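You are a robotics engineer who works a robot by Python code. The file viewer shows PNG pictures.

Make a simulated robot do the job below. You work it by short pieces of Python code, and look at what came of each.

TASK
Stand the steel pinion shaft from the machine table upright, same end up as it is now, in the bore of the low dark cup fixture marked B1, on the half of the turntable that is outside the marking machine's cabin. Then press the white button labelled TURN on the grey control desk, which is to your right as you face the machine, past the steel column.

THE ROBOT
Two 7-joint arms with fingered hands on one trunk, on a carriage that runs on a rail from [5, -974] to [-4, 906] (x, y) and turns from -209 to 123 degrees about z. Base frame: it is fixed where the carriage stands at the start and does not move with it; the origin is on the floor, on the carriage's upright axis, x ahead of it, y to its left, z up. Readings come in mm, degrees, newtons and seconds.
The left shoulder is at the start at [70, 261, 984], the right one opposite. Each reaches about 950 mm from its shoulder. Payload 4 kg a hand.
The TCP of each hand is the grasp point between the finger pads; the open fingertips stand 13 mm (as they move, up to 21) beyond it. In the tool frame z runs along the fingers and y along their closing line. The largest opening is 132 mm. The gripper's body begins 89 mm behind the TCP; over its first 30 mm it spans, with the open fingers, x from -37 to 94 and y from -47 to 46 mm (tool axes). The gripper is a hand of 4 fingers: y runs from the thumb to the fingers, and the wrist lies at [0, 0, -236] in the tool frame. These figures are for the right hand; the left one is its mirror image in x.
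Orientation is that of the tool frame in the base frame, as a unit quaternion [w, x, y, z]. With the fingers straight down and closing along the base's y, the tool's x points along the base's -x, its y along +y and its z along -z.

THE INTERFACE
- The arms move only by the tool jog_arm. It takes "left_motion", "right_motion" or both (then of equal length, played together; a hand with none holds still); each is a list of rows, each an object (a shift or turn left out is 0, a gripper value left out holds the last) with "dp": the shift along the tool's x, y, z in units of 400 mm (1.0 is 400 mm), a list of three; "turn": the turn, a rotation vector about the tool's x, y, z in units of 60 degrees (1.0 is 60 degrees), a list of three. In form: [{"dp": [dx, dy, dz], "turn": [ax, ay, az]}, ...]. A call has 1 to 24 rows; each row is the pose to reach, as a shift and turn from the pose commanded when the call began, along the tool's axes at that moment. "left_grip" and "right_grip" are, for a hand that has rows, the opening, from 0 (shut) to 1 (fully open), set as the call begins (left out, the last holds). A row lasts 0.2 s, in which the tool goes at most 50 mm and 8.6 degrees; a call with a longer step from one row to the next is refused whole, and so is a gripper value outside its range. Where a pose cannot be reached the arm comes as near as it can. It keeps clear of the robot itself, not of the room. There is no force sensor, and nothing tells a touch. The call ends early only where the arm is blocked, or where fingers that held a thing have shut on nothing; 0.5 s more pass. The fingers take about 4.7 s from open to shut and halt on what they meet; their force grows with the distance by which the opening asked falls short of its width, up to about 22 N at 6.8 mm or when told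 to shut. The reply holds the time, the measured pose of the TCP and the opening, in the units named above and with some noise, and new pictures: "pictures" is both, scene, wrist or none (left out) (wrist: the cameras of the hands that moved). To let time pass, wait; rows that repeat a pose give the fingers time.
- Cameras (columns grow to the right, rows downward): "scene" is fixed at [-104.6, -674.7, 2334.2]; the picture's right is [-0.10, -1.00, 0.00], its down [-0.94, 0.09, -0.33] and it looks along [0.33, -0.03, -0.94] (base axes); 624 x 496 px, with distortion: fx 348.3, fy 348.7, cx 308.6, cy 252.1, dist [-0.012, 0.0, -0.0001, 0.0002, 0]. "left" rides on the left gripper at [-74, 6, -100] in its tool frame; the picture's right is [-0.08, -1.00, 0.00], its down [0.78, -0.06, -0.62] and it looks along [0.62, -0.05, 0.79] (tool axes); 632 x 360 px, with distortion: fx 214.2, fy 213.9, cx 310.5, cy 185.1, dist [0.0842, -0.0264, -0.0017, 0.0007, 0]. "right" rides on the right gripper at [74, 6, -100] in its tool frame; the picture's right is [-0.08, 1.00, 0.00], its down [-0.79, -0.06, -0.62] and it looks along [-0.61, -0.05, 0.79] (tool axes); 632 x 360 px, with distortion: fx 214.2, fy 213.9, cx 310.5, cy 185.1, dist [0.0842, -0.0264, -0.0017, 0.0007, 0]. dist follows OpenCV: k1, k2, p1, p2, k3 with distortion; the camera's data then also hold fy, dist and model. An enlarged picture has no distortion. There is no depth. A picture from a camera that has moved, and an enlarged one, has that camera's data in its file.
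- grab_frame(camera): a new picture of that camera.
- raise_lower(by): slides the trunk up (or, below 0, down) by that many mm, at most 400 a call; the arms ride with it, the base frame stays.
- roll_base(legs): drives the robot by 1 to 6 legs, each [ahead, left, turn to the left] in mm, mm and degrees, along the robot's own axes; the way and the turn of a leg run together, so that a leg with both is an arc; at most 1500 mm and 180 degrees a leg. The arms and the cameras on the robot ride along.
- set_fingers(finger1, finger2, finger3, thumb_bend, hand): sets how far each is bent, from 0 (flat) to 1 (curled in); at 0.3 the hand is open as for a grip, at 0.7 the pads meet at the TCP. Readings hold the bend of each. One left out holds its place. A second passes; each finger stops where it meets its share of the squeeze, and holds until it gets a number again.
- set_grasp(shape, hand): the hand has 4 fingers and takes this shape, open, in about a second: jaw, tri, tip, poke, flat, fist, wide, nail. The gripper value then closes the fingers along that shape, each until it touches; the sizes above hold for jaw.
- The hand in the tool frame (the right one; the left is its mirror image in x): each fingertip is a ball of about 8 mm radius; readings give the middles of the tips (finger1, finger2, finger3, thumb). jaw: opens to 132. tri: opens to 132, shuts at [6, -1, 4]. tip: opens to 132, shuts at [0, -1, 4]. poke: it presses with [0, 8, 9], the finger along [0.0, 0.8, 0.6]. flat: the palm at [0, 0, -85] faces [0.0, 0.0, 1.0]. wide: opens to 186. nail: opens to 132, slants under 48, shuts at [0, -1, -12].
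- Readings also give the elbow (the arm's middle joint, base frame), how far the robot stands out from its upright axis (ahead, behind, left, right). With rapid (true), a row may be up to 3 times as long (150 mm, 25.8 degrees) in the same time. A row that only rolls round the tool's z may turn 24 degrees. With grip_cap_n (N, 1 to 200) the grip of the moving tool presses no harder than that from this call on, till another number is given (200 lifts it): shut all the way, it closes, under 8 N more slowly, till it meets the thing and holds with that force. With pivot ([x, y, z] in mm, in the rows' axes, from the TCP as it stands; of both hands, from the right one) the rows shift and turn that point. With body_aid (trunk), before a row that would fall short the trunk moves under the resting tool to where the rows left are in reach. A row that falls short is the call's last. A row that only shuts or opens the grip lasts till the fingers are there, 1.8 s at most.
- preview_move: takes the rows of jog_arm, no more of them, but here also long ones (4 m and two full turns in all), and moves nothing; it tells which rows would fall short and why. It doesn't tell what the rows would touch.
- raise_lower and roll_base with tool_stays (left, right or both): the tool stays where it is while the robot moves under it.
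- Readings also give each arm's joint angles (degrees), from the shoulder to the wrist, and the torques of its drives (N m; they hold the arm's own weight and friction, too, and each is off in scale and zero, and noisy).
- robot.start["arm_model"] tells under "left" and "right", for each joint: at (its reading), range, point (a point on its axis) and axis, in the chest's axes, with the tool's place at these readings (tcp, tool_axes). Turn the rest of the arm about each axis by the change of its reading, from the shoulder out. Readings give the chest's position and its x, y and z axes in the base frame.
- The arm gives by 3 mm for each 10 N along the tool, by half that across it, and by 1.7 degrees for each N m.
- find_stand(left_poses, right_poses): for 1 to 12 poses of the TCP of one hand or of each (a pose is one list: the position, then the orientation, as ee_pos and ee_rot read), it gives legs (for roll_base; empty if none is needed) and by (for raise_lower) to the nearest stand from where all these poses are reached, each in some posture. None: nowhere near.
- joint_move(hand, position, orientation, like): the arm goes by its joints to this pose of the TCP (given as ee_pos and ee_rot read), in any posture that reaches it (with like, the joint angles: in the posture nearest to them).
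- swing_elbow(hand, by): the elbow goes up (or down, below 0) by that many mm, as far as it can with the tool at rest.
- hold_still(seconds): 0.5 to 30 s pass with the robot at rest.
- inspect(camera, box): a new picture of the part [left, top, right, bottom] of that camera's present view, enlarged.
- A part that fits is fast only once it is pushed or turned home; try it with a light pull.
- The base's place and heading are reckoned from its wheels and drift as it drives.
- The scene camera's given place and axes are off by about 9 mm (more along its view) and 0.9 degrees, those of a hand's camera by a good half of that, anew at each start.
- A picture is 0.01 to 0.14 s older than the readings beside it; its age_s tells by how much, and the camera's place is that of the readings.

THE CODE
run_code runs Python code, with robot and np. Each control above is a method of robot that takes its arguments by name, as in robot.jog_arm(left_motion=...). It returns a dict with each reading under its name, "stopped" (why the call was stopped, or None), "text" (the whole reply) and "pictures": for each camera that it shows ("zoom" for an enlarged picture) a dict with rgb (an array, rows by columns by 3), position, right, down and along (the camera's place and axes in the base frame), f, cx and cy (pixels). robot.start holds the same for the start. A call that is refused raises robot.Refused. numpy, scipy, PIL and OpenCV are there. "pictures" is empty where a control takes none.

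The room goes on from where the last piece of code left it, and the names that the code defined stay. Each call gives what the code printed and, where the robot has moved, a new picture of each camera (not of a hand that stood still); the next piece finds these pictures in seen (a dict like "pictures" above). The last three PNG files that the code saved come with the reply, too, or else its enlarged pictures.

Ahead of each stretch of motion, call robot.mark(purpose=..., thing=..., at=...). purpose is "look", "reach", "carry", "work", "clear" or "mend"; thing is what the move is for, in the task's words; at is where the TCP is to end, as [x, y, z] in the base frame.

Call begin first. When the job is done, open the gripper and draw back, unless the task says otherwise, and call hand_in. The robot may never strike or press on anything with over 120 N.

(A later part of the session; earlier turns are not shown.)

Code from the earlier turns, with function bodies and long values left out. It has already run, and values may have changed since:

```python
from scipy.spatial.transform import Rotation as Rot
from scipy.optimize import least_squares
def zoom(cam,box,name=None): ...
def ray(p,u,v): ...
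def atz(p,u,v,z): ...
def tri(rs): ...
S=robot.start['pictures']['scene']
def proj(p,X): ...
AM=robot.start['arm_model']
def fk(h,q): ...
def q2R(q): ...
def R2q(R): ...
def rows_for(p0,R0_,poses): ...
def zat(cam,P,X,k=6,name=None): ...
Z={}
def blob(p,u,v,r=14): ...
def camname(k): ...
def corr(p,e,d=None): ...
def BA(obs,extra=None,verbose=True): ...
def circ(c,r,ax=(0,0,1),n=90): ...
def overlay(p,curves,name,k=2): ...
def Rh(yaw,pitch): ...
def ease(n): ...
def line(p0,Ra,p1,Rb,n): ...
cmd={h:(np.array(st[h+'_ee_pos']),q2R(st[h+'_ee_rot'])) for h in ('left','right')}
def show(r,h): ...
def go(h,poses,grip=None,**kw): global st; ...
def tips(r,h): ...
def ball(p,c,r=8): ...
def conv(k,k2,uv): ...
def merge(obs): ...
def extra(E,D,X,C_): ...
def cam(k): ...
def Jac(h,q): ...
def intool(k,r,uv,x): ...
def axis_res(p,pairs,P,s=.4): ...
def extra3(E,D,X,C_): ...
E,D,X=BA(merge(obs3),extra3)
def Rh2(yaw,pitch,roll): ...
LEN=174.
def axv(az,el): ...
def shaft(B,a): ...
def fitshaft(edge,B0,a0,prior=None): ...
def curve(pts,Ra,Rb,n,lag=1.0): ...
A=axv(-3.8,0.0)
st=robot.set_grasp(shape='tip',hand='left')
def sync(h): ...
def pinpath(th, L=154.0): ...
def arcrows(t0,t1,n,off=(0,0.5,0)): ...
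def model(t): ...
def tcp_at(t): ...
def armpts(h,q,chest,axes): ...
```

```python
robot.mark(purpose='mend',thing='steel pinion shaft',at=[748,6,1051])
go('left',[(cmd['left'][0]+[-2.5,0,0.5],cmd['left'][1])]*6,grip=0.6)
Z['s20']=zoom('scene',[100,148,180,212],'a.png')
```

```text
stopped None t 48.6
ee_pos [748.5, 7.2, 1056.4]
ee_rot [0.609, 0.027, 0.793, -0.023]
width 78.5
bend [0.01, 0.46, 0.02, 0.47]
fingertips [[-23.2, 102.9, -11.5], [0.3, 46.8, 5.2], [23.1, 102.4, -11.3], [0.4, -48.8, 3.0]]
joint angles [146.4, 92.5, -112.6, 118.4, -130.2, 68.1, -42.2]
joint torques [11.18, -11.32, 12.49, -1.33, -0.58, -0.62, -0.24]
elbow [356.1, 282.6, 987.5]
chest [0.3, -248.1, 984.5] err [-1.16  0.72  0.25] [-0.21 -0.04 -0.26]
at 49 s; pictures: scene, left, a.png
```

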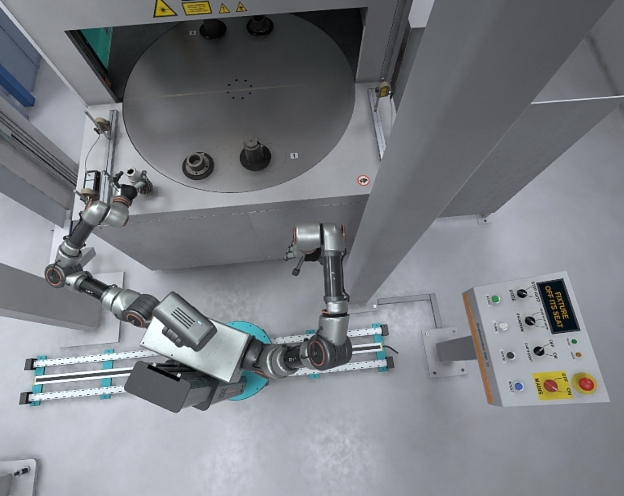

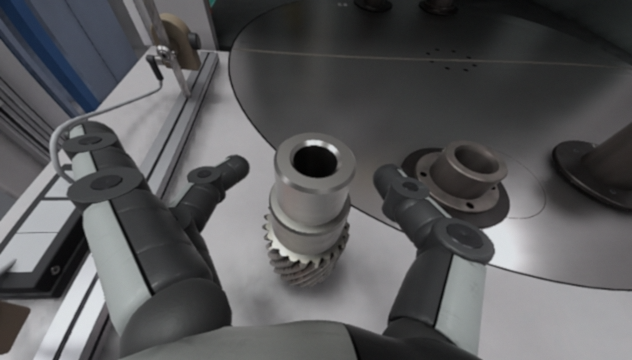

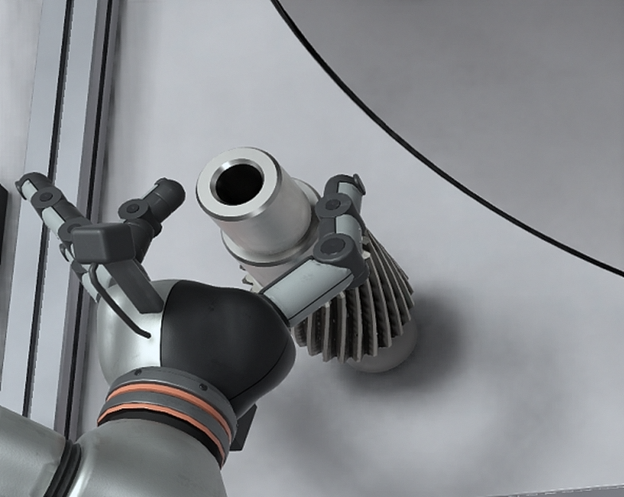

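```python
st=robot.roll_base(legs=[[0,0,31]],tool_stays='left');show(st,'left')
st=robot.raise_lower(by=120,tool_stays='left');print(st['text'])
sync('left');sync('right')
Z['s21']=zoom('scene',[100,148,180,212]);Z['l21']=zoom('left',[200,95,430,226],'a.png');Z['l21_cup']=zoom('left',[375,128,560,233],'b.png')
R21=robot.grab_frame(camera='right')['pictures']['right']
Z['r21']=zat('right',R21,[748,6,990],4,'c.png')
```

```text
stopped None t 53.4
ee_pos [747.9, 9.0, 1055.7]
ee_rot [0.607, 0.025, 0.794, -0.018]
width 78.5
bend [0.01, 0.46, 0.02, 0.46]
fingertips [[-23.2, 102.9, -11.5], [0.3, 46.8, 5.2], [23.1, 102.4, -11.3], [0.4, -48.8, 3.0]]
joint angles [125.1, 39.6, -110.2, 93.7, -129.3, 44.1, -19.2]
joint torques [25.01, -1.14, 12.86, -3.16, -0.71, -0.23, -0.26]
elbow [283.4, 252.9, 1155.2]
chest [0.3, -248.1, 984.8] err [-1.76  2.52 -0.45] [0.11 0.2  0.27]
time: 55.8
left_ee_pos: [748.4, 6.7, 1054.6]
left_ee_rot: [0.607, 0.025, 0.794, -0.018]
left_width: 78.5
left_shape: tip
left_bend: [0.01, 0.46, 0.02, 0.46]
left_fingertips: [[-23.2, 102.9, -11.5], [0.3, 46.8, 5.2], [23.1, 102.4, -11.3], [0.4, -48.8, 3.0]]
left_joint angles: [113.0, 40.8, -109.9, 101.2, -150.0, 47.3, -4.0]
left_joint torques: [28.11, -0.23, 13.9, -2.49, -0.79, -0.03, -0.3]
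left_elbow: [306.5, 262.4, 1215.1]
right_ee_pos: [453.4, -492.5, 1299.3]
right_ee_rot: [0.0, -0.045, 0.999, 0.0]
right_width: 132.1
right_shape: jaw
right_bend: [0.3, 0.3, 0.3, 0.3]
right_fingertips: [[22.9, 74.3, 4.8], [0.3, 73.3, 3.7], [-23.0, 73.6, 5.0], [0.4, -75.1, 4.4]]
right_joint angles: [-12.9, 146.5, 37.2, 79.1, -36.2, 107.3, 114.2]
right_joint torques: [12.5, 7.53, 5.01, -6.03, 0.88, 0.18, -0.05]
right_elbow: [205.4, -679.8, 1414.1]
trunk travel left (down, up): [-582.0, 358.0]
robot x, y, heading: [-0.4, -249.4, 5.1]
stands out: [792.0, 218.0, 1370.0, 942.0]
chest position: [2.5, -248.3, 1104.3]
chest axes: [[0.996, 0.0897, 0.0], [-0.0897, 0.996, 0.0], [0.0, 0.0, 1.0]]
at 56 s; pictures: scene, right, a.png, b.png, c.png
```

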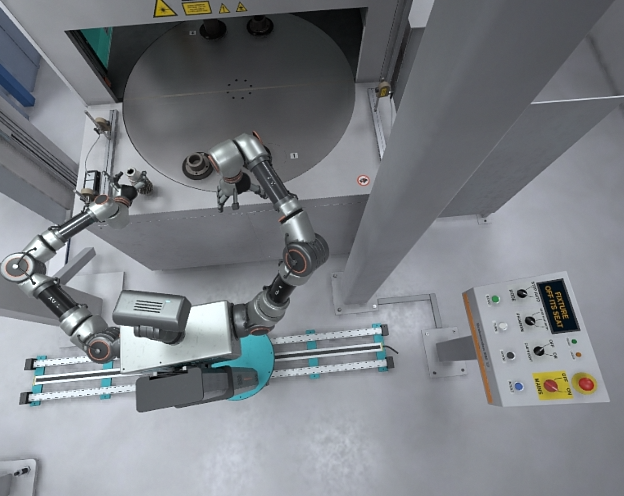

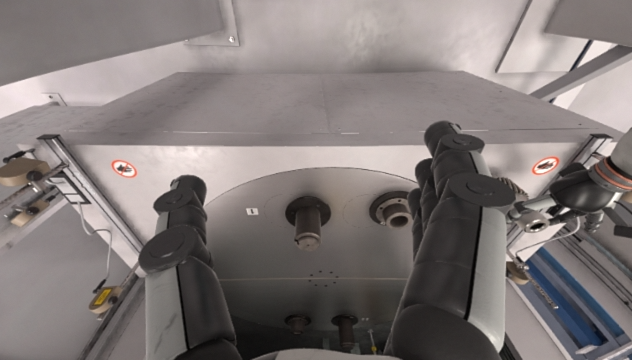

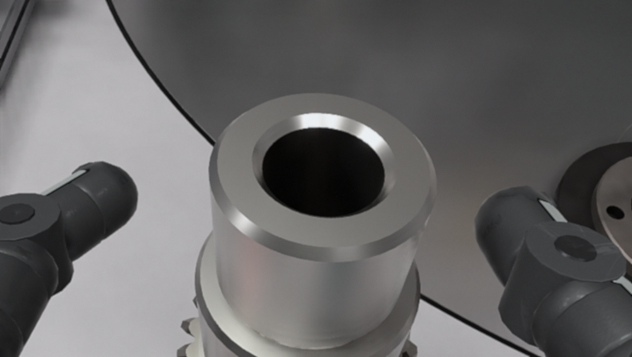

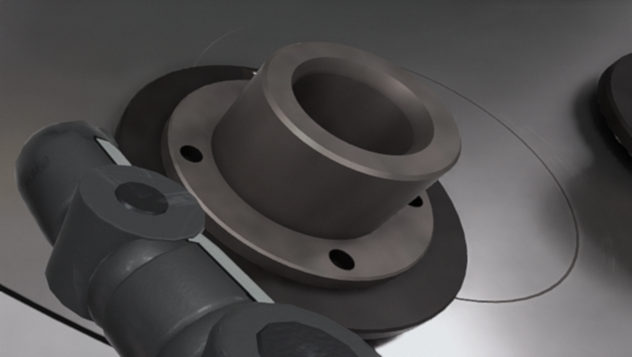

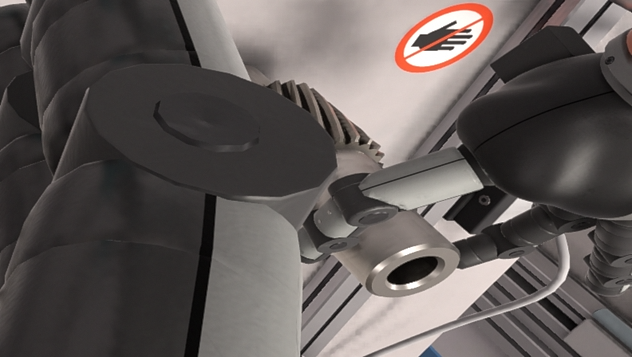

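```python
print(atz(cam('s21'),237,184,1073.1),atz(cam('l21'),323,163.5,1073.1),atz(cam('r21'),414,271,1073.1))
print(tri([ray(cam('s21'),237,184),ray(cam('l21'),323,163.5),ray(cam('r21'),414,271)]))
print(atz(cam('l21_cup'),*blob(Z['l21_cup'],342,260,17),921.2)-X['c2'],atz(cam('l21_cup'),*blob(Z['l21_cup'],191,154,15),921.2)-X['c3'])
Z['r21_cup']=zat('right',R21,[857,-224,930],6);Z['r21_c']=zoom('right',[270,238,375,298])
overlay(cam('r21_cup'),[circ(X['C'],26.5)]+[circ(X[c],5,n=20) for c in ('c1','c2','c3')],'a.png')
T=np.array([748.3,6.2,1073.1])
RL=Rh(-23,27);RR=Rh(58,24)
def hz(R): v=R[:,2]*[1,1,0];return v/np.linalg.norm(v)
GL=np.array([T[0],T[1],1050.5])+2*hz(RL)-4*RL[:,2]+1.2*RL[:,1]
GR=np.array([T[0],T[1],967.])+2.5*hz(RR)-4.5*RR[:,2]+1.5*RR[:,1]
preR=GR-100*RR[:,2]
dC=np.array([857.8,-224,0])-T*[1,1,0]
offs=[np.zeros(3),np.array([0,0,76.]),dC+[0,0,76],dC+[0,0,24]]
lp=[(GL,RL)]+[(GL+o,RL) for o in offs];rp=[(preR,RR)]+[(GR+o,RR) for o in offs]
print(GL,GR,preR)
print(robot.preview_move(left_motion=rows_for(*cmd['left'],lp),right_motion=rows_for(*cmd['right'],rp))['text'])
```

```text
[ 745.87    6.38 1073.1 ] [ 748.34    6.59 1073.1 ] [ 747.51    8.27 1073.1 ]
(array([ 746.19,    6.5 , 1074.15]), [np.float64(0.9377173551024965), np.float64(0.8510222962638571), np.float64(0.09502985611178341)])
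[ 0.93  0.58 -0.01] [0.89 0.56 0.09]
[ 747.33    7.92 1052.32] [746.17   5.63 968.83] [ 697.76  -71.84 1009.5 ]
right hand would fall short: row 1, 2, 3, 4, 5 (row 1: joint 1, 2 at its end (1 is at the shoulder); short by 190.0 mm and 28.0 degrees; another posture of the arm reaches the last pose; with body_aid the robot looks for a place from which the rows are in reach)
left fingertips at the last pose, as now bent (base frame): [[896.0, -125.0, 1103.0], [879.0, -179.0, 1075.0], [877.0, -118.0, 1062.0], [840.0, -267.0, 1076.0]]
right fingertips at the last pose, as now bent (base frame): [[791.0, -189.0, 970.0], [796.0, -181.0, 991.0], [801.0, -173.0, 1012.0], [922.0, -261.0, 992.0]]
at 56 s; pictures: scene, a.png
```

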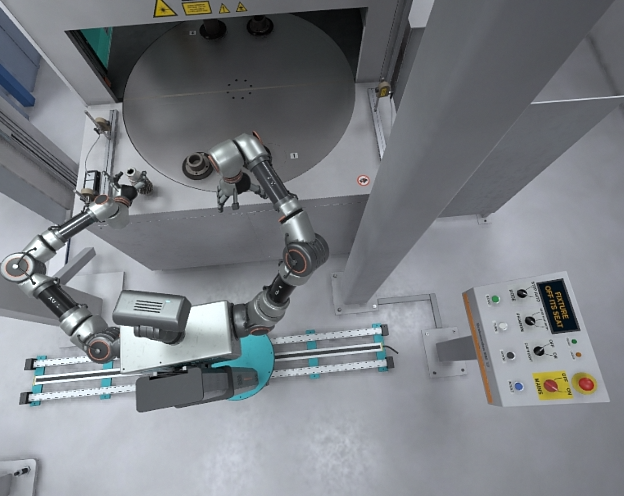

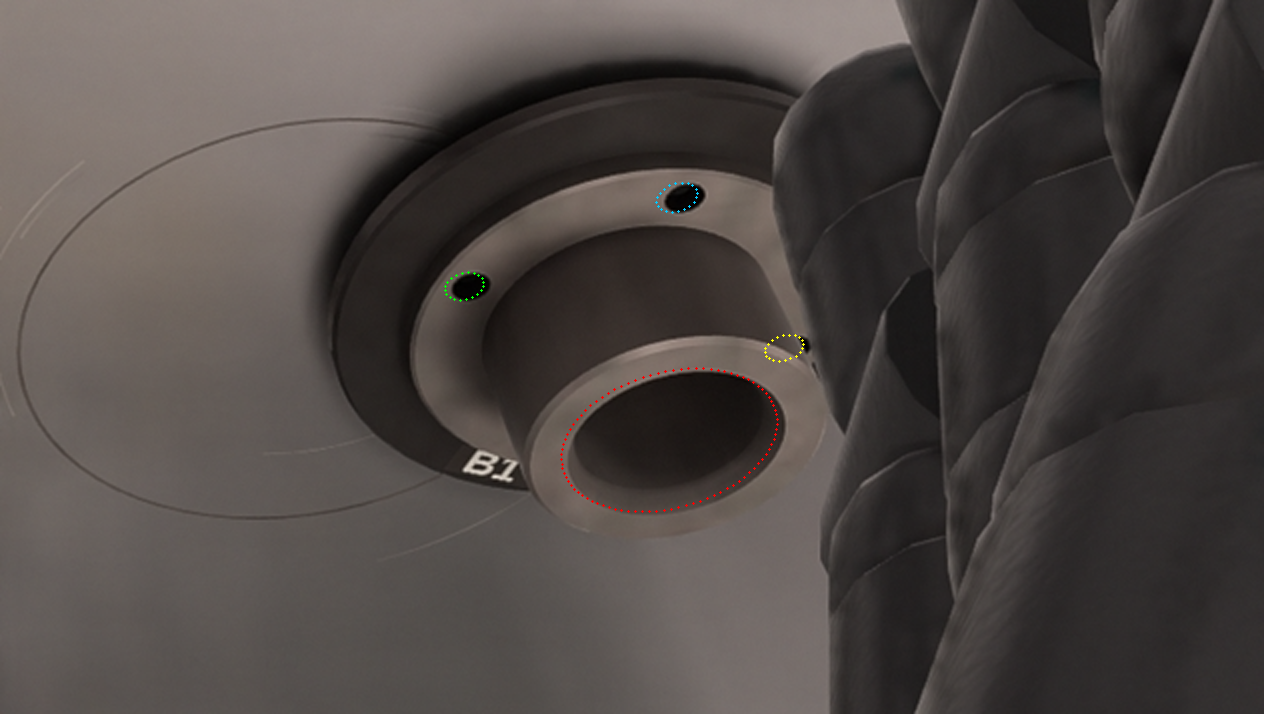

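```python
def ik(h,p,R,q0,chest,axes,wc=0.0,wq=0.02):
    M=np.array(axes).T;pl=M.T@(np.array(p)-chest);Rl=M.T@R
    lo,hi=np.array(AM[h]['range']).T;mid=(lo+hi)/2
    def f(q):
        a,b,_,_=fk(h,q);return np.r_[a-pl,300*Rot.from_matrix(b@Rl.T).as_rotvec(),wq*(q-q0),wc*((q-mid)/(hi-lo)*2)**3]
    s=least_squares(f,np.clip(q0,lo+.01,hi-.01),bounds=(lo,hi),max_nfev=60);return s.x,np.linalg.norm(s.fun[:6])
ch=np.array(st['chest position']);axes=st['chest axes']
rng=np.random.default_rng(0);lo,hi=np.array(AM['right']['range']).T
sols=[]
for i in range(24):
    q,e=ik('right',GR,RR,rng.uniform(lo,hi),ch,axes,wc=5,wq=0)
    if e<1 and not any(np.abs(q-s).max()<10 for s in sols): sols.append(q)
for q in sols:
    pts,axs=armpts('right',q,ch,axes);print(q.round(0),'elbow',pts[3].round(0),'wrist end',(pts[5]-105*axs[5]).round(0))
    for p in (GR+dC+[0,0,76],GR+dC+[0,0,24],preR,[600,-230,1110]):
        q2,e=ik('right',p,RR,q,ch,axes);pts,axs=armpts('right',q2,ch,axes);print('    ',q2.round(0),round(e,1),pts[3].round(0),(pts[5]-105*axs[5]).round(0))
```

```text
[ 79.   6. -87.  75.  46. -29. -53.] elbow [ 462. -474. 1038.] wrist end [ 547. -155. 1007.]
     [  81.   22.  -64.   70.   87.  -43. -104.] 0.0 [ 458. -585. 1061.] [ 660. -345. 1164.]
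     [  77.   23.  -65.   70.   86.  -39. -106.] 0.0 [ 453. -588. 1036.] [ 662. -344. 1115.]
     [ 80.  20. -83.  98.  42. -37. -47.] 0.0 [ 459. -568. 1045.] [ 503. -239. 1040.]
     [ 90.  47. -79. 129.  56. -44. -45.] 0.0 [ 393. -729. 1110.] [ 407. -399. 1138.]
[ 82.   4. -83.  54. -92.  25.  81.] elbow [ 465. -464. 1057.] wrist end [ 716. -238. 1049.]
     [ 80.  19. -64.  44. -71.  45.  43.] 0.0 [ 461. -566. 1058.] [ 785. -472. 1071.]
     [ 75.  19. -63.  45. -70.  43.  39.] 0.0 [ 456. -566. 1027.] [ 780. -471. 1014.]
     [  87.   20.  -83.   78. -104.   30.  101.] 0.0 [ 464. -565. 1088.] [ 675. -303. 1123.]
     [ 94.  46. -77. 108. -96.  40. 105.] 0.0 [ 395. -724. 1133.] [ 577. -457. 1231.]
[ 113.   -9. -133.   60. -154.   -3. -160.] elbow [ 430. -390. 1229.] wrist end [ 622. -124. 1155.]
     [ 116.   11. -137.   52. -161.  -29. -161.] 0.0 [ 442. -520. 1245.] [ 734. -356. 1232.]
     [ 111.   12. -135.   52. -161.  -27. -166.] 0.0 [ 452. -525. 1214.] [ 742. -359. 1182.]
     [ 122.    6. -128.   84. -154.    5. -165.] 0.0 [ 422. -488. 1286.] [ 582. -205. 1198.]
     [ 148.   28. -137.  114. -149.    1. -166.] 0.0 [ 309. -639. 1380.] [ 485. -364. 1299.]
at 56 s; pictures: none, as the robot has not moved
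```

```python
q0=np.array(st['right_joint angles'])
Pj=np.array([590,-250,1150.])
qj,e=ik('right',Pj,RR,np.array([90,47,-79,129,56,-44,-45.]),ch,axes);print(qj,e)
for s in np.linspace(0,1,11):
    q=q0+(qj-q0)*s;pts,axs=armpts('right',q,ch,axes);p=fk('right',q)[0]@np.array(axes)+ch
    d=Pj-cmd['right'][0];d/=np.linalg.norm(d)
    print(p.round(0),round(np.linalg.norm(np.cross(p-Pj,d))),'elbow',pts[3].round(0),'wrist',pts[5].round(0),(pts[5]-105*axs[5]).round(0))
```

```text
[ 95.11  50.07 -76.34 130.33  65.23 -45.24 -47.65] 0.0025892611598571716
[ 454. -491. 1298.] 0 elbow [ 208. -683. 1412.] wrist [ 454. -492. 1535.] [ 505. -583. 1535.]
[ 462. -515. 1318.] 20 elbow [ 156. -742. 1384.] wrist [ 420. -600. 1534.] [ 464. -691. 1507.]
[ 473. -540. 1349.] 49 elbow [ 117. -793. 1338.] wrist [ 391. -696. 1507.] [ 432. -774. 1451.]
[ 489. -574. 1382.] 86 elbow [  97. -833. 1279.] wrist [ 376. -768. 1456.] [ 417. -823. 1376.]
[ 513. -614. 1404.] 125 elbow [  99. -859. 1215.] wrist [ 382. -810. 1394.] [ 421. -831. 1299.]
[ 551. -642. 1404.] 168 elbow [ 123. -871. 1156.] wrist [ 408. -815. 1333.] [ 439. -801. 1234.]
[ 602. -635. 1381.] 205 elbow [ 165. -869. 1110.] wrist [ 445. -784. 1284.] [ 461. -739. 1190.]
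[ 650. -577. 1341.] 218 elbow [ 220. -854. 1083.] wrist [ 482. -719. 1256.] [ 473. -657. 1171.]
[ 673. -471. 1292.] 188 elbow [ 279. -827. 1078.] wrist [ 505. -630. 1246.] [ 467. -569. 1170.]
[ 651. -347. 1230.] 111 elbow [ 335. -789. 1097.] wrist [ 503. -530. 1247.] [ 439. -485. 1177.]
[ 590. -250. 1150.] 0 elbow [ 379. -744. 1135.] wrist [ 475. -433. 1246.] [ 394. -416. 1182.]
at 56 s; pictures: none, as the robot has not moved
```

```python
Z['s_col']=zoom('scene',[315,255,395,319],'a.png')
Z['r_col']=zoom('right',[165,0,270,60],'b.png')
def jpath(qj,Pj):
    d=Pj-cmd['right'][0];d/=np.linalg.norm(d);dev=0;ymin=0;xmax=0;zmin=2000
    for s in np.linspace(0,1,15):
        q=q0+(qj-q0)*s;pts,axs=armpts('right',q,ch,axes);p=fk('right',q)[0]@np.array(axes)+ch
        dev=max(dev,np.linalg.norm(np.cross(p-Pj,d)));ymin=min(ymin,pts[5][1],(pts[5]-105*axs[5])[1]);xmax=max(xmax,p[0]);zmin=min(zmin,p[2])
    return np.round([dev,ymin,xmax,zmin])
for Pj in ([590,-250,1150.],[650,-150,1100.],[630,-180,1080.],[600,-150,1100.]):
    for g in ([80,20,-70,110,50,-40,-55.],[100,30,-100,110,45,-30,-30.],[120,25,-120,105,30,-15,0.]):
        qj,e=ik('right',np.array(Pj),RR,np.array(g),ch,axes);print(Pj,qj.round(0),round(e,1),jpath(qj,np.array(Pj)))
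```

```text
[590, -250, 1150.0] [ 85.  47. -64. 130.  65. -53. -51.] 0.0 [ 232. -823.  684. 1150.]
[590, -250, 1150.0] [114.  52. -99. 130.  62. -32. -39.] 0.0 [ 188. -853.  649. 1150.]
[590, -250, 1150.0] [ 140.   45. -136.  126.   32.   -9.   -3.] 0.0 [ 140. -895.  596. 1150.]
[650, -150, 1100.0] [ 81.  31. -71. 115.  53. -50. -51.] 0.0 [ 301. -867.  769. 1100.]
[650, -150, 1100.0] [ 104.   34. -100.  114.   48.  -30.  -31.] 0.0 [ 246. -887.  728. 1100.]
[650, -150, 1100.0] [ 120.   31. -122.  111.   27.  -15.   -2.] 0.0 [ 213. -911.  687. 1100.]
[630, -180, 1080.0] [ 78.  36. -70. 122.  51. -50. -50.] 0.0 [ 273. -852.  741. 1080.]
[630, -180, 1080.0] [ 101.   40. -100.  121.   43.  -31.  -30.] 0.0 [ 225. -876.  704. 1080.]
[630, -180, 1080.0] [ 118.   37. -122.  117.   23.  -17.   -2.] 0.0 [ 204. -902.  669. 1080.]
[600, -150, 1100.0] [ 80.  32. -70. 124.  48. -55. -44.] 0.0 [ 266. -849.  731. 1100.]
[600, -150, 1100.0] [103.  36. -98. 123.  42. -37. -25.] 0.0 [ 218. -870.  692. 1100.]
[600, -150, 1100.0] [ 121.   33. -121.  120.   25.  -22.    2.] 0.0 [ 187. -894.  656. 1100.]
at 56 s; pictures: a.png, b.png
```

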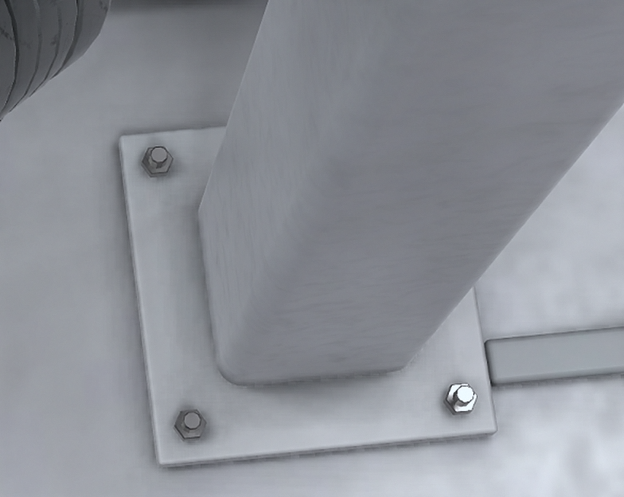

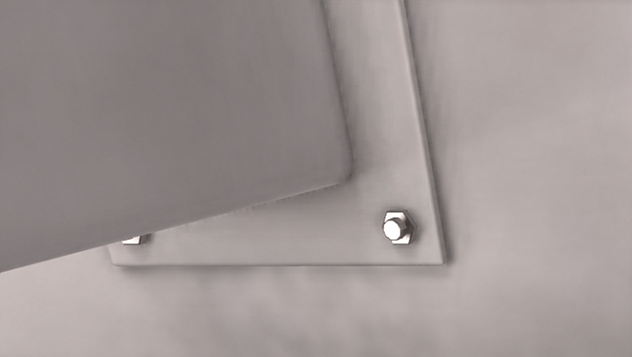

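```python
for uv in ((199,215),(217,365),(240,384),(405,370)): print(atz(cam('s_col'),*uv,12))
print(atz(cam('r_col'),352,170,12))
for Pj in ([540,-300,1200.],[520,-320,1250.],[500,-330,1280.],[480,-350,1300.]):
    for g in ([80,60,-60,130,60,-50,-55.],[100,60,-80,130,65,-45,-50.],[130,55,-110,130,70,-35,-40.]):
        qj,e=ik('right',np.array(Pj),RR,np.array(g),ch,axes);print(Pj,qj.round(0),round(e,1),jpath(qj,np.array(Pj)))
```

```text
[ 451.03 -924.61   12.  ]
[ 317.68 -924.48   12.  ]
[ 299.55 -942.22   12.  ]
[  298.97 -1085.28    12.  ]
[ 458.2  -922.25   12.  ]
[540, -300, 1200.0] [ 90.  55. -56. 137.  78. -57. -52.] 0.0 [ 200. -797.  626. 1200.]
[540, -300, 1200.0] [106.  59. -75. 137.  80. -46. -50.] 0.0 [ 186. -813.  612. 1200.]
[540, -300, 1200.0] [ 133.   60. -107.  137.   80.  -31.  -46.] 0.0 [ 164. -845.  590. 1200.]
[520, -320, 1250.0] [ 96.  56. -51. 135.  88. -61. -54.] 0.0 [ 213. -805.  605. 1250.]
[520, -320, 1250.0] [111.  61. -69. 135.  91. -51. -54.] 0.0 [ 205. -818.  593. 1250.]
[520, -320, 1250.0] [137.  62. -99. 135.  96. -38. -55.] 0.0 [ 195. -844.  578. 1250.]
[500, -330, 1280.0] [ 99.  56. -48. 134.  94. -65. -53.] 0.0 [ 239. -810.  586. 1280.]
[500, -330, 1280.0] [114.  61. -66. 134.  97. -55. -54.] 0.0 [ 229. -822.  575. 1280.]
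[500, -330, 1280.0] [139.  63. -94. 134. 103. -42. -57.] 0.0 [ 217. -849.  563. 1280.]
[480, -350, 1300.0] [102.  59. -45. 134. 100. -67. -54.] 0.0 [ 278. -811.  564. 1298.]
[480, -350, 1300.0] [116.  63. -62. 133. 104. -58. -56.] 0.0 [ 272. -824.  555. 1298.]
[480, -350, 1300.0] [141.  65. -91. 133. 110. -46. -60.] 0.0 [ 258. -853.  547. 1298.]
at 56 s; pictures: none, as the robot has not moved
```

```python
qs=np.array(st['right_joint angles']);c0=cmd['right']
def jpath2(q0,P0,qj,Pj):
    d=Pj-P0;L=np.linalg.norm(d);d/=L;dev=0;ymin=0;xmax=0;zmin=2000
    for s in np.linspace(0,1,15):
        q=q0+(qj-q0)*s;pts,axs=armpts('right',q,ch,axes);p=fk('right',q)[0]@np.array(axes)+ch
        dev=max(dev,np.linalg.norm(p-P0-d*np.clip((p-P0)@d,0,L)));ymin=min(ymin,pts[5][1],(pts[5]-105*axs[5])[1]);xmax=max(xmax,p[0]);zmin=min(zmin,p[2])
    return np.round([dev,ymin,xmax,zmin])
for P0,R0m in (([470,-400,1230.],Rh(30,60)),([480,-380,1260.],Rh(35,50)),([450,-420,1200.],Rh(25,70))):
    P0=np.array(P0);qa,e=ik('right',P0,R0m,qs,ch,axes);print(P0,qa.round(0),round(e,1),robot.preview_move(right_motion=rows_for(*c0,[(P0,R0m)]))['text'].split('\n')[0])
    for Pj in ([560,-280,1150.],[600,-220,1120.]):
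        for g in ([80,50,-65,130,60,-50,-55.],[105,50,-90,130,60,-38,-42.],[130,45,-120,130,50,-20,-20.]):
            qj,e=ik('right',np.array(Pj),RR,np.array(g),ch,axes);print('   ',Pj,qj.round(0),round(e,1),jpath2(qa,P0,qj,np.array(Pj)))
```

```text
[ 470. -400. 1230.] [-12. 135.  48. 107. -50.  71. 112.] 0.0 every row is in reach
    [560, -280, 1150.0] [ 84.  53. -61. 137.  68. -53. -51.] 0.0 [ 249. -714.  619. 1150.]
    [560, -280, 1150.0] [107.  58. -89. 137.  66. -38. -44.] 0.0 [ 219. -730.  597. 1150.]
    [560, -280, 1150.0] [ 137.   54. -126.  135.   54.  -19.  -27.] 0.0 [ 169. -757.  560. 1150.]
    [600, -220, 1120.0] [ 81.  42. -66. 128.  58. -53. -50.] 0.0 [ 256. -737.  673. 1120.]
    [600, -220, 1120.0] [101.  47. -90. 128.  55. -38. -38.] 0.0 [ 217. -749.  645. 1120.]
    [600, -220, 1120.0] [ 122.   45. -117.  127.   42.  -21.  -19.] 0.0 [ 171. -768.  605. 1120.]
[ 480. -380. 1260.] [-12. 133.  51. 108. -52.  63. 110.] 0.0 every row is in reach
    [560, -280, 1150.0] [ 84.  53. -61. 137.  68. -53. -51.] 0.0 [ 250. -712.  620. 1150.]
    [560, -280, 1150.0] [107.  58. -89. 137.  66. -38. -44.] 0.0 [ 219. -727.  597. 1150.]
    [560, -280, 1150.0] [ 137.   54. -126.  135.   54.  -19.  -27.] 0.0 [ 174. -752.  560. 1150.]
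    [600, -220, 1120.0] [ 81.  42. -66. 128.  58. -53. -50.] 0.0 [ 262. -735.  674. 1120.]
    [600, -220, 1120.0] [101.  47. -90. 128.  55. -38. -38.] 0.0 [ 222. -746.  646. 1120.]
    [600, -220, 1120.0] [ 122.   45. -117.  127.   42.  -21.  -19.] 0.0 [ 180. -764.  607. 1120.]
[ 450. -420. 1200.] [-12. 137.  45. 108. -47.  77. 116.] 0.0 every row is in reach
    [560, -280, 1150.0] [ 84.  53. -61. 137.  68. -53. -51.] 0.0 [ 252. -712.  617. 1150.]
    [560, -280, 1150.0] [107.  58. -89. 137.  66. -38. -44.] 0.0 [ 223. -729.  595. 1150.]
    [560, -280, 1150.0] [ 137.   54. -126.  135.   54.  -19.  -27.] 0.0 [ 168. -757.  560. 1150.]
    [600, -220, 1120.0] [ 81.  42. -66. 128.  58. -53. -50.] 0.0 [ 257. -734.  670. 1120.]
    [600, -220, 1120.0] [101.  47. -90. 128.  55. -38. -38.] 0.0 [ 220. -747.  642. 1120.]
    [600, -220, 1120.0] [ 122.   45. -117.  127.   42.  -21.  -19.] 0.0 [ 168. -767.  602. 1120.]
at 56 s; pictures: scene
```

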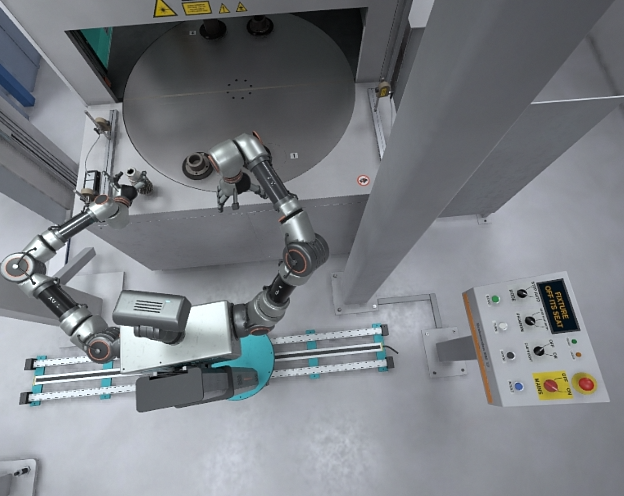

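```python
def go2(lp,rp,lg=None,rg=None,**kw):
    global st
    a=dict(left_motion=rows_for(*cmd['left'],lp),right_motion=rows_for(*cmd['right'],rp))
    if lg is not None:a['left_grip']=lg
    if rg is not None:a['right_grip']=rg
    st=robot.jog_arm(**a,**kw)
    cmd['left']=(np.array(lp[-1][0],float),lp[-1][1]);cmd['right']=(np.array(rp[-1][0],float),rp[-1][1])
    show(st,'left');show(st,'right');return st
T=np.array([747.6,6.3,1073.1])
GL=np.array([T[0],T[1],1050.5])+2*hz(RL)-4*RL[:,2]+1.2*RL[:,1]
robot.mark(purpose='reach',thing='steel pinion shaft',at=GR.tolist())
go2(line(*cmd['left'],GL,RL,9),line(*cmd['right'],np.array([470,-400,1230.]),Rh(30,60),9),rg=0.76)
Pj=np.array([600,-220,1120.])
for g in ([115,46,-108,127,47,-27,-27.],[122,45,-117,127,42,-21,-19.]):
    qj,e=ik('right',Pj,RR,np.array(g),ch,axes);print(qj,jpath2(np.array(st['right_joint angles']),cmd['right'][0],qj,Pj))
pts,axs=armpts('left',st['left_joint angles'],ch,axes);print(pts[5],pts[5]+105*axs[5])
```

```text
stopped None t 58.1
ee_pos [745.2, 9.5, 1053.3]
ee_rot [0.511, 0.17, 0.836, -0.104]
width 78.6
bend [0.01, 0.46, 0.02, 0.46]
fingertips [[-23.2, 102.9, -11.5], [0.3, 46.8, 5.2], [23.1, 102.4, -11.3], [0.4, -48.8, 3.0]]
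joint angles [120.9, 42.6, -127.1, 86.0, -83.8, 15.6, -70.5]
joint torques [27.11, -1.79, 13.78, -3.04, 0.72, -0.79, -0.25]
elbow [280.9, 272.9, 1236.5]
chest [2.4, -248.5, 1104.0] err [-1.43  1.48  0.98] [0.04 0.12 0.01]
stopped None t 58.1
ee_pos [469.7, -399.0, 1229.9]
ee_rot [0.249, -0.25, 0.933, 0.067]
width 99.5
bend [0.4, 0.4, 0.4, 0.4]
fingertips [[22.8, 57.6, 5.4], [0.1, 58.2, 4.8], [-22.9, 58.4, 4.8], [-0.3, -59.7, 4.1]]
joint angles [-14.1, 134.8, 50.2, 106.9, -51.0, 71.5, 113.3]
joint torques [10.81, 7.21, 5.75, -6.4, 0.74, -0.26, -0.03]
elbow [203.1, -739.9, 1371.0]
chest [2.4, -248.5, 1104.0] err [-0.3  1.  -0.1] [-0.03  0.11  0.01]
[ 115.15   46.32 -108.5   127.39   48.09  -26.92  -27.  ] [ 186. -760.  619. 1120.]
[ 121.7    44.98 -117.29  126.57   41.94  -21.61  -18.82] [ 170. -767.  605. 1120.]
[ 553.68   92.64 1160.36] [ 607.1   177.57 1191.33]
at 58 s; pictures: scene, right, left
```

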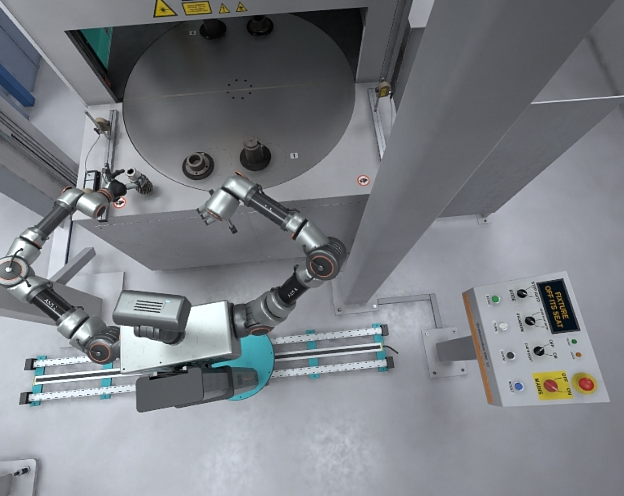

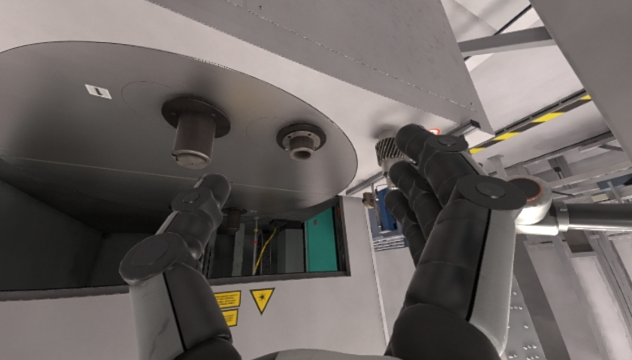

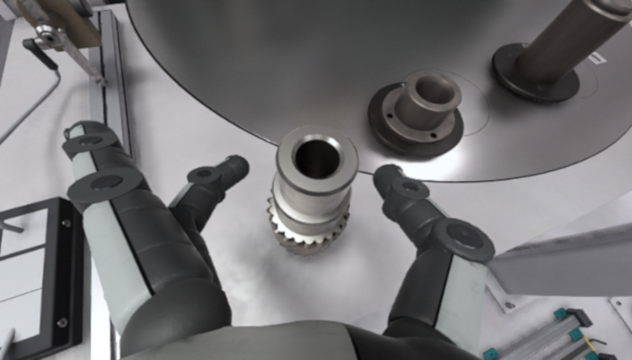

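```python
Z['l22']=zoom('left',[200,95,430,226]);Z['l22_cup']=zoom('left',[330,62,505,162]);Z['r22_cup']=zoom('right',[248,112,353,172])
print(atz(cam('l22'),*proj(Z['l22'],atz(seen['left'],317,156,1073))[0],1073.1))
st=robot.joint_move(hand='right',position=Pj.tolist(),orientation=R2q(RR),like=[117,46,-111,127,46,-25,-25])
print(st['text']);sync('right')
GR=np.array([T[0],T[1],967.])+2.5*hz(RR)-4.5*RR[:,2]+1.5*RR[:,1];preR=GR-95*RR[:,2]
dC=np.array([857.8,-224,0])-T*[1,1,0]
offs=[np.zeros(3),np.array([0,0,76.]),dC+[0,0,76],dC+[0,0,24]]
lp=[(GL,RL)]+[(GL+o,RL) for o in offs];rp=[(preR,RR)]+[(GR+o,RR) for o in offs]
print(robot.preview_move(left_motion=rows_for(*cmd['left'],lp),right_motion=rows_for(*cmd['right'],rp))['text'])
```

```text
[ 747.89    7.41 1073.1 ]
time: 62.7
left_ee_pos: [745.5, 10.0, 1053.0]
left_ee_rot: [0.512, 0.17, 0.836, -0.106]
left_width: 78.6
left_shape: tip
left_bend: [0.01, 0.46, 0.02, 0.46]
left_fingertips: [[-23.2, 102.9, -11.5], [0.3, 46.8, 5.2], [23.1, 102.4, -11.3], [0.4, -48.8, 3.0]]
left_joint angles: [120.6, 42.7, -126.7, 85.9, -83.9, 15.6, -70.6]
left_joint torques: [26.9, -1.66, 13.42, -3.28, 0.66, -0.83, -0.23]
left_elbow: [283.5, 272.0, 1237.3]
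right_ee_pos: [600.2, -220.9, 1120.5]
right_ee_rot: [0.477, -0.407, 0.733, 0.263]
right_width: 99.5
right_shape: jaw
right_bend: [0.4, 0.4, 0.4, 0.4]
right_fingertips: [[22.8, 57.6, 5.4], [0.1, 58.2, 4.8], [-22.9, 58.4, 4.8], [-0.3, -59.7, 4.1]]
right_joint angles: [116.0, 46.0, -109.8, 127.0, 47.3, -26.0, -26.1]
right_joint torques: [18.45, -1.29, 8.69, -2.07, -0.86, 0.53, 0.01]
right_elbow: [370.0, -729.2, 1219.9]
trunk travel left (down, up): [-582.0, 358.0]
robot x, y, heading: [-0.4, -249.4, 5.1]
stands out: [825.0, 219.0, 1370.0, 942.0]
chest position: [2.4, -248.3, 1104.2]
chest axes: [[0.996, 0.0897, 0.0], [-0.0897, 0.996, 0.0001], [0.0, -0.0001, 1.0]]
every row is in reach
left fingertips at the last pose, as now bent (base frame): [[896.0, -125.0, 1103.0], [879.0, -179.0, 1075.0], [877.0, -118.0, 1062.0], [840.0, -267.0, 1076.0]]
right fingertips at the last pose, as now bent (base frame): [[803.0, -197.0, 969.0], [808.0, -189.0, 990.0], [813.0, -181.0, 1011.0], [908.0, -252.0, 990.0]]
at 63 s; pictures: scene, right, 154_zoom.png, 155_zoom.png, 156_zoom.png
```

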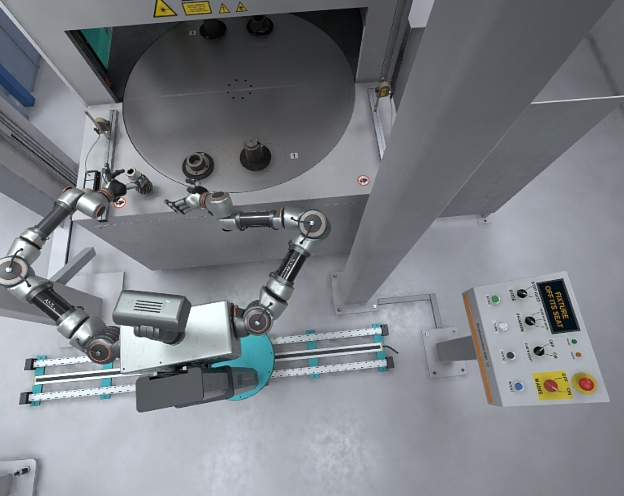

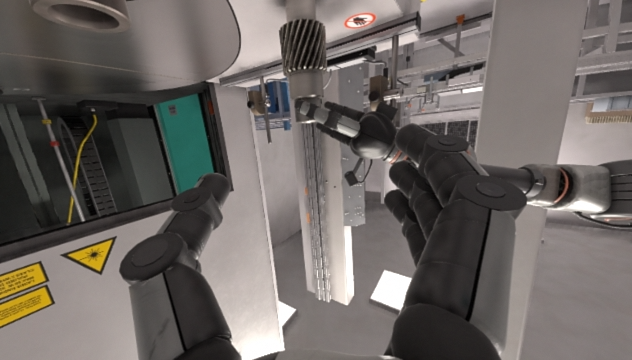

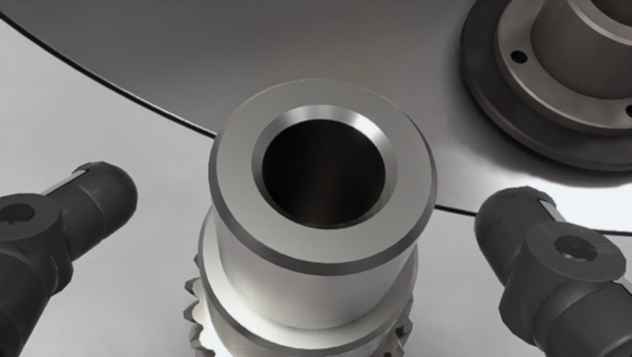

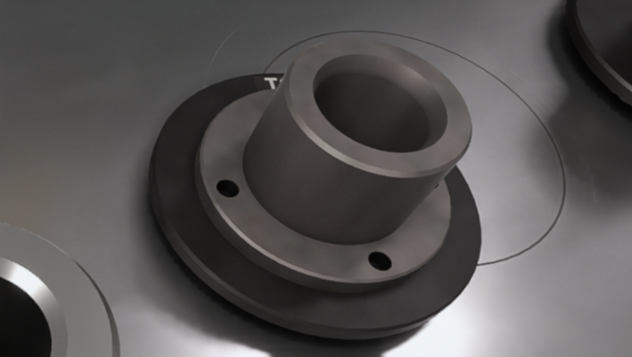

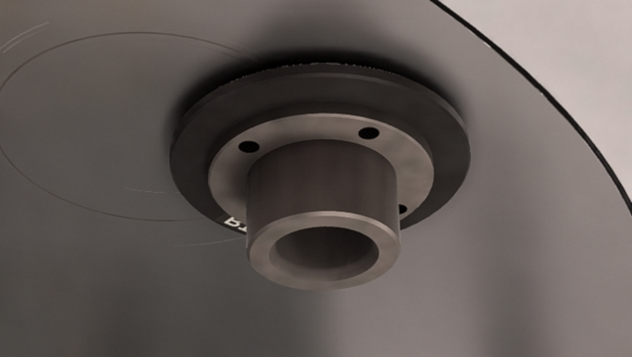

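```python
GLc=GL+[1.0,-1.0,-0.7]
robot.mark(purpose='reach',thing='steel pinion shaft',at=GR.tolist())
lp=line(*cmd['left'],GLc,RL,2);lp+=[lp[-1]]*9
go2(lp,curve([cmd['right'][0],preR-70*RR[:,2],preR],cmd['right'][1],RR,11),lg=0.0)
B0=np.array([T[0],T[1],T[2]-LEN]);UP=np.array([0,0,1.])
Z['r23']=zoom('right',[85,20,545,282]);overlay(cam('r23'),shaft(B0,UP)+[ball(cam('r23'),t) for t in np.r_[tips(st,'right'),tips(st,'left')]],'a.png')
Z['s23']=zoom('scene',[100,148,180,212]);overlay(cam('s23'),shaft(B0,UP)+[ball(cam('s23'),t) for t in tips(st,'right')],'b.png')
st23=st
```

```text
stopped None t 65.4
ee_pos [747.4, 8.2, 1053.2]
ee_rot [0.512, 0.171, 0.836, -0.105]
width 39.9
bend [0.15, 0.59, 0.17, 0.57]
fingertips [[-22.9, 89.3, -1.8], [0.3, 25.9, 4.8], [23.3, 87.4, -0.7], [-0.2, -29.5, 3.5]]
joint angles [118.5, 43.5, -122.9, 85.7, -86.5, 17.8, -69.9]
joint torques [27.56, -0.91, 13.88, -3.11, 0.7, -0.74, -0.22]
elbow [287.7, 274.4, 1225.7]
chest [0.4, -248.6, 1105.3] err [-0.23  1.18  1.58] [-0.01  0.03 -0.14]
stopped None t 65.4
ee_pos [698.8, -68.3, 1007.3]
ee_rot [0.477, -0.406, 0.733, 0.263]
width 99.5
bend [0.4, 0.4, 0.4, 0.4]
fingertips [[22.8, 57.6, 5.4], [0.1, 58.2, 4.8], [-22.9, 58.4, 4.8], [-0.3, -59.7, 4.1]]
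joint angles [94.4, 19.9, -104.6, 95.4, 33.4, -23.1, -23.4]
joint torques [23.87, 1.07, 9.93, -0.9, -0.91, 0.53, 0.01]
elbow [460.4, -569.0, 1123.7]
chest [0.4, -248.6, 1105.3] err [-0.68 -0.43 -0.17] [-0.01 -0.11 -0.1 ]
at 65 s; pictures: scene, right, left, a.png, b.png
```

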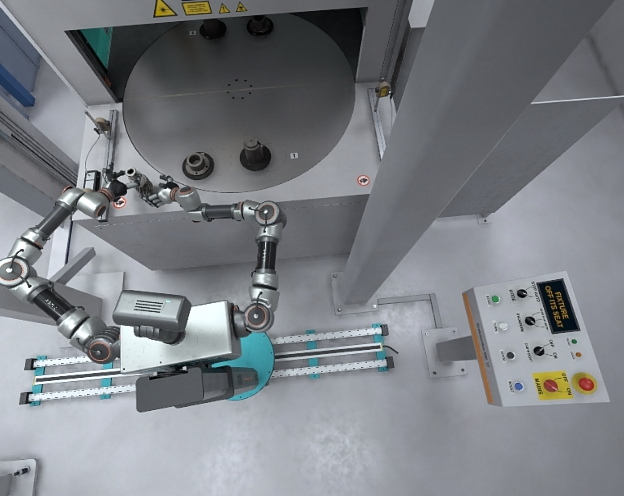

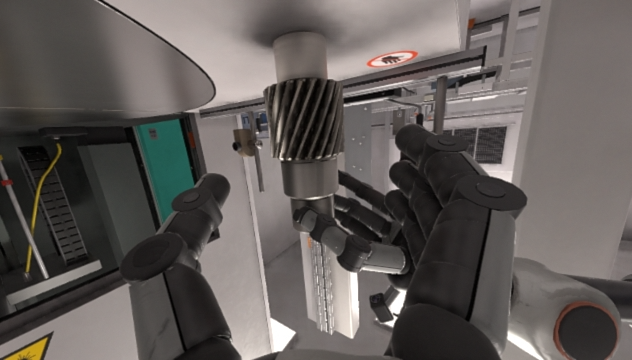

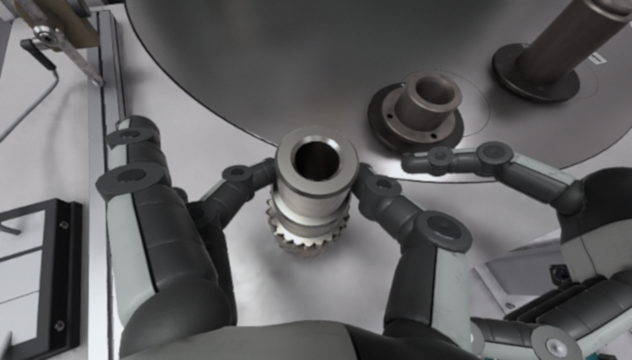

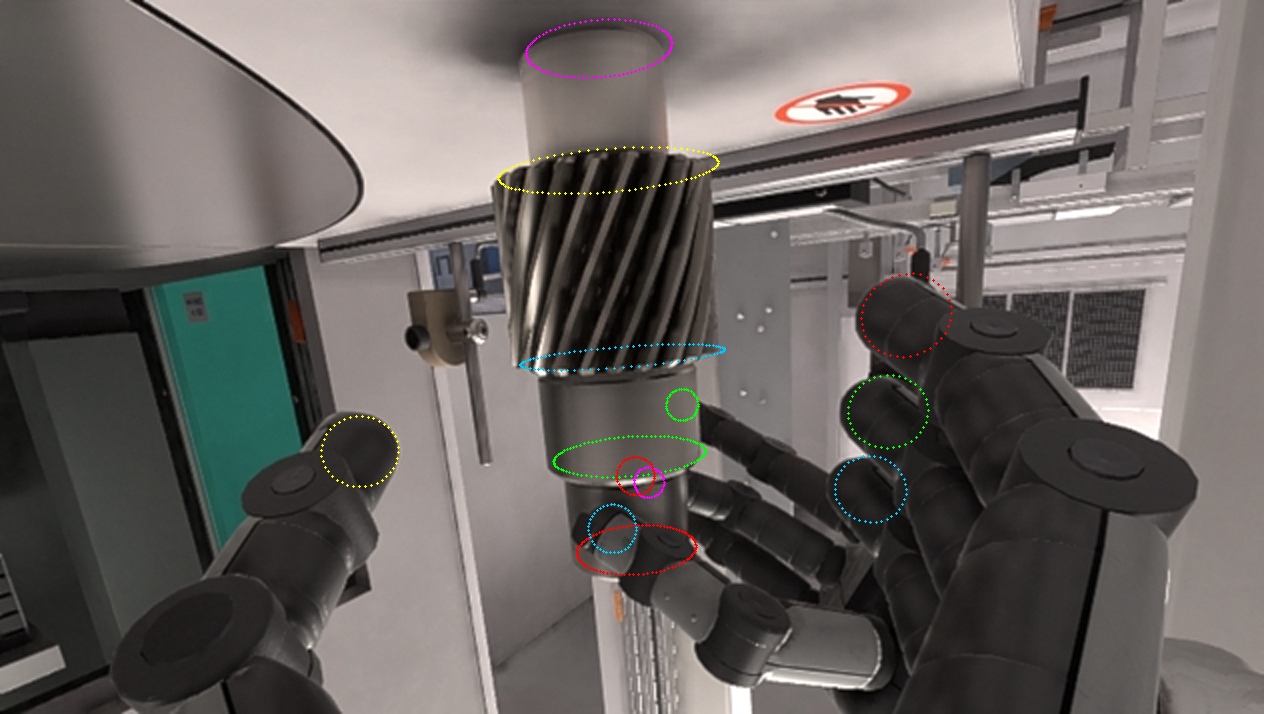

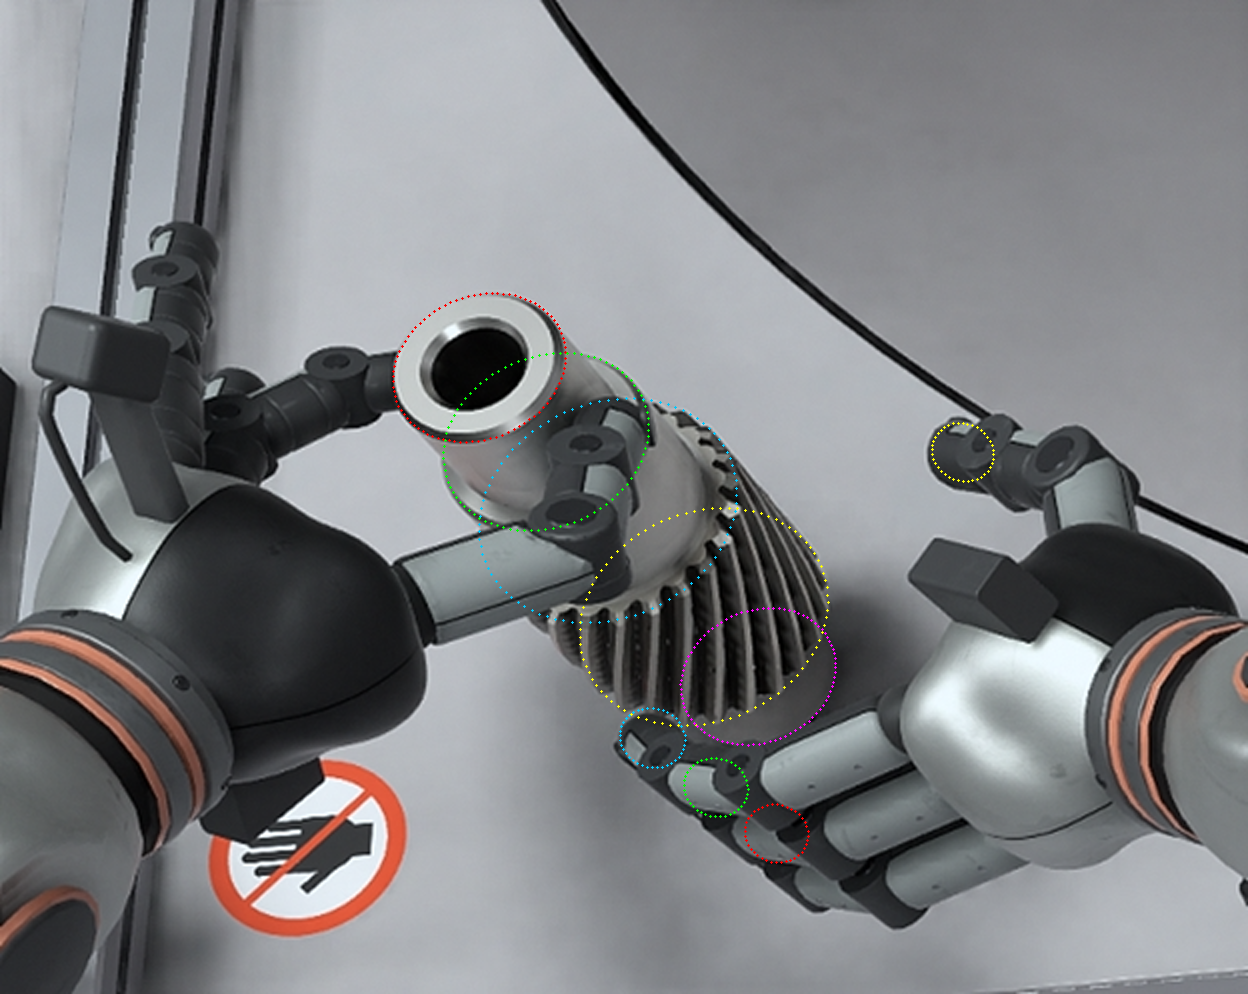

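```python
GRc=GR+[0,0,2.3]-1.8*RR[:,1]+0.5*hz(RR)
robot.mark(purpose='reach',thing='steel pinion shaft',at=GRc.tolist())
go('right',line(*cmd['right'],GRc,RR,7));st24=st
Z['r24']=zoom('right',[85,20,545,282]);overlay(cam('r24'),shaft(B0,UP)+[ball(cam('r24'),t) for t in tips(st,'right')],'a.png')
Z['s24']=zoom('scene',[100,148,180,212],'b.png')
Z['l24']=zoom('left',[85,60,545,322]);overlay(cam('l24'),shaft(B0,UP)+[ball(cam('l24'),t) for t in tips(st,'right')],'c.png')
```

```text
stopped None t 67.3
ee_pos [746.7, 6.8, 969.8]
ee_rot [0.477, -0.406, 0.733, 0.263]
width 99.5
bend [0.4, 0.4, 0.4, 0.4]
fingertips [[22.8, 57.6, 5.4], [0.1, 58.2, 4.8], [-22.9, 58.4, 4.8], [-0.3, -59.7, 4.1]]
joint angles [91.3, 5.3, -107.6, 73.4, 39.0, -15.3, -27.7]
joint torques [25.96, 0.8, 9.37, -1.18, -0.79, 0.46, 0.07]
elbow [467.7, -472.9, 1105.9]
chest [0.4, -248.6, 1105.3] err [-0.57  1.6  -1.33] [-0.01 -0.11 -0.1 ]
at 67 s; pictures: scene, right, a.png, b.png, c.png
```

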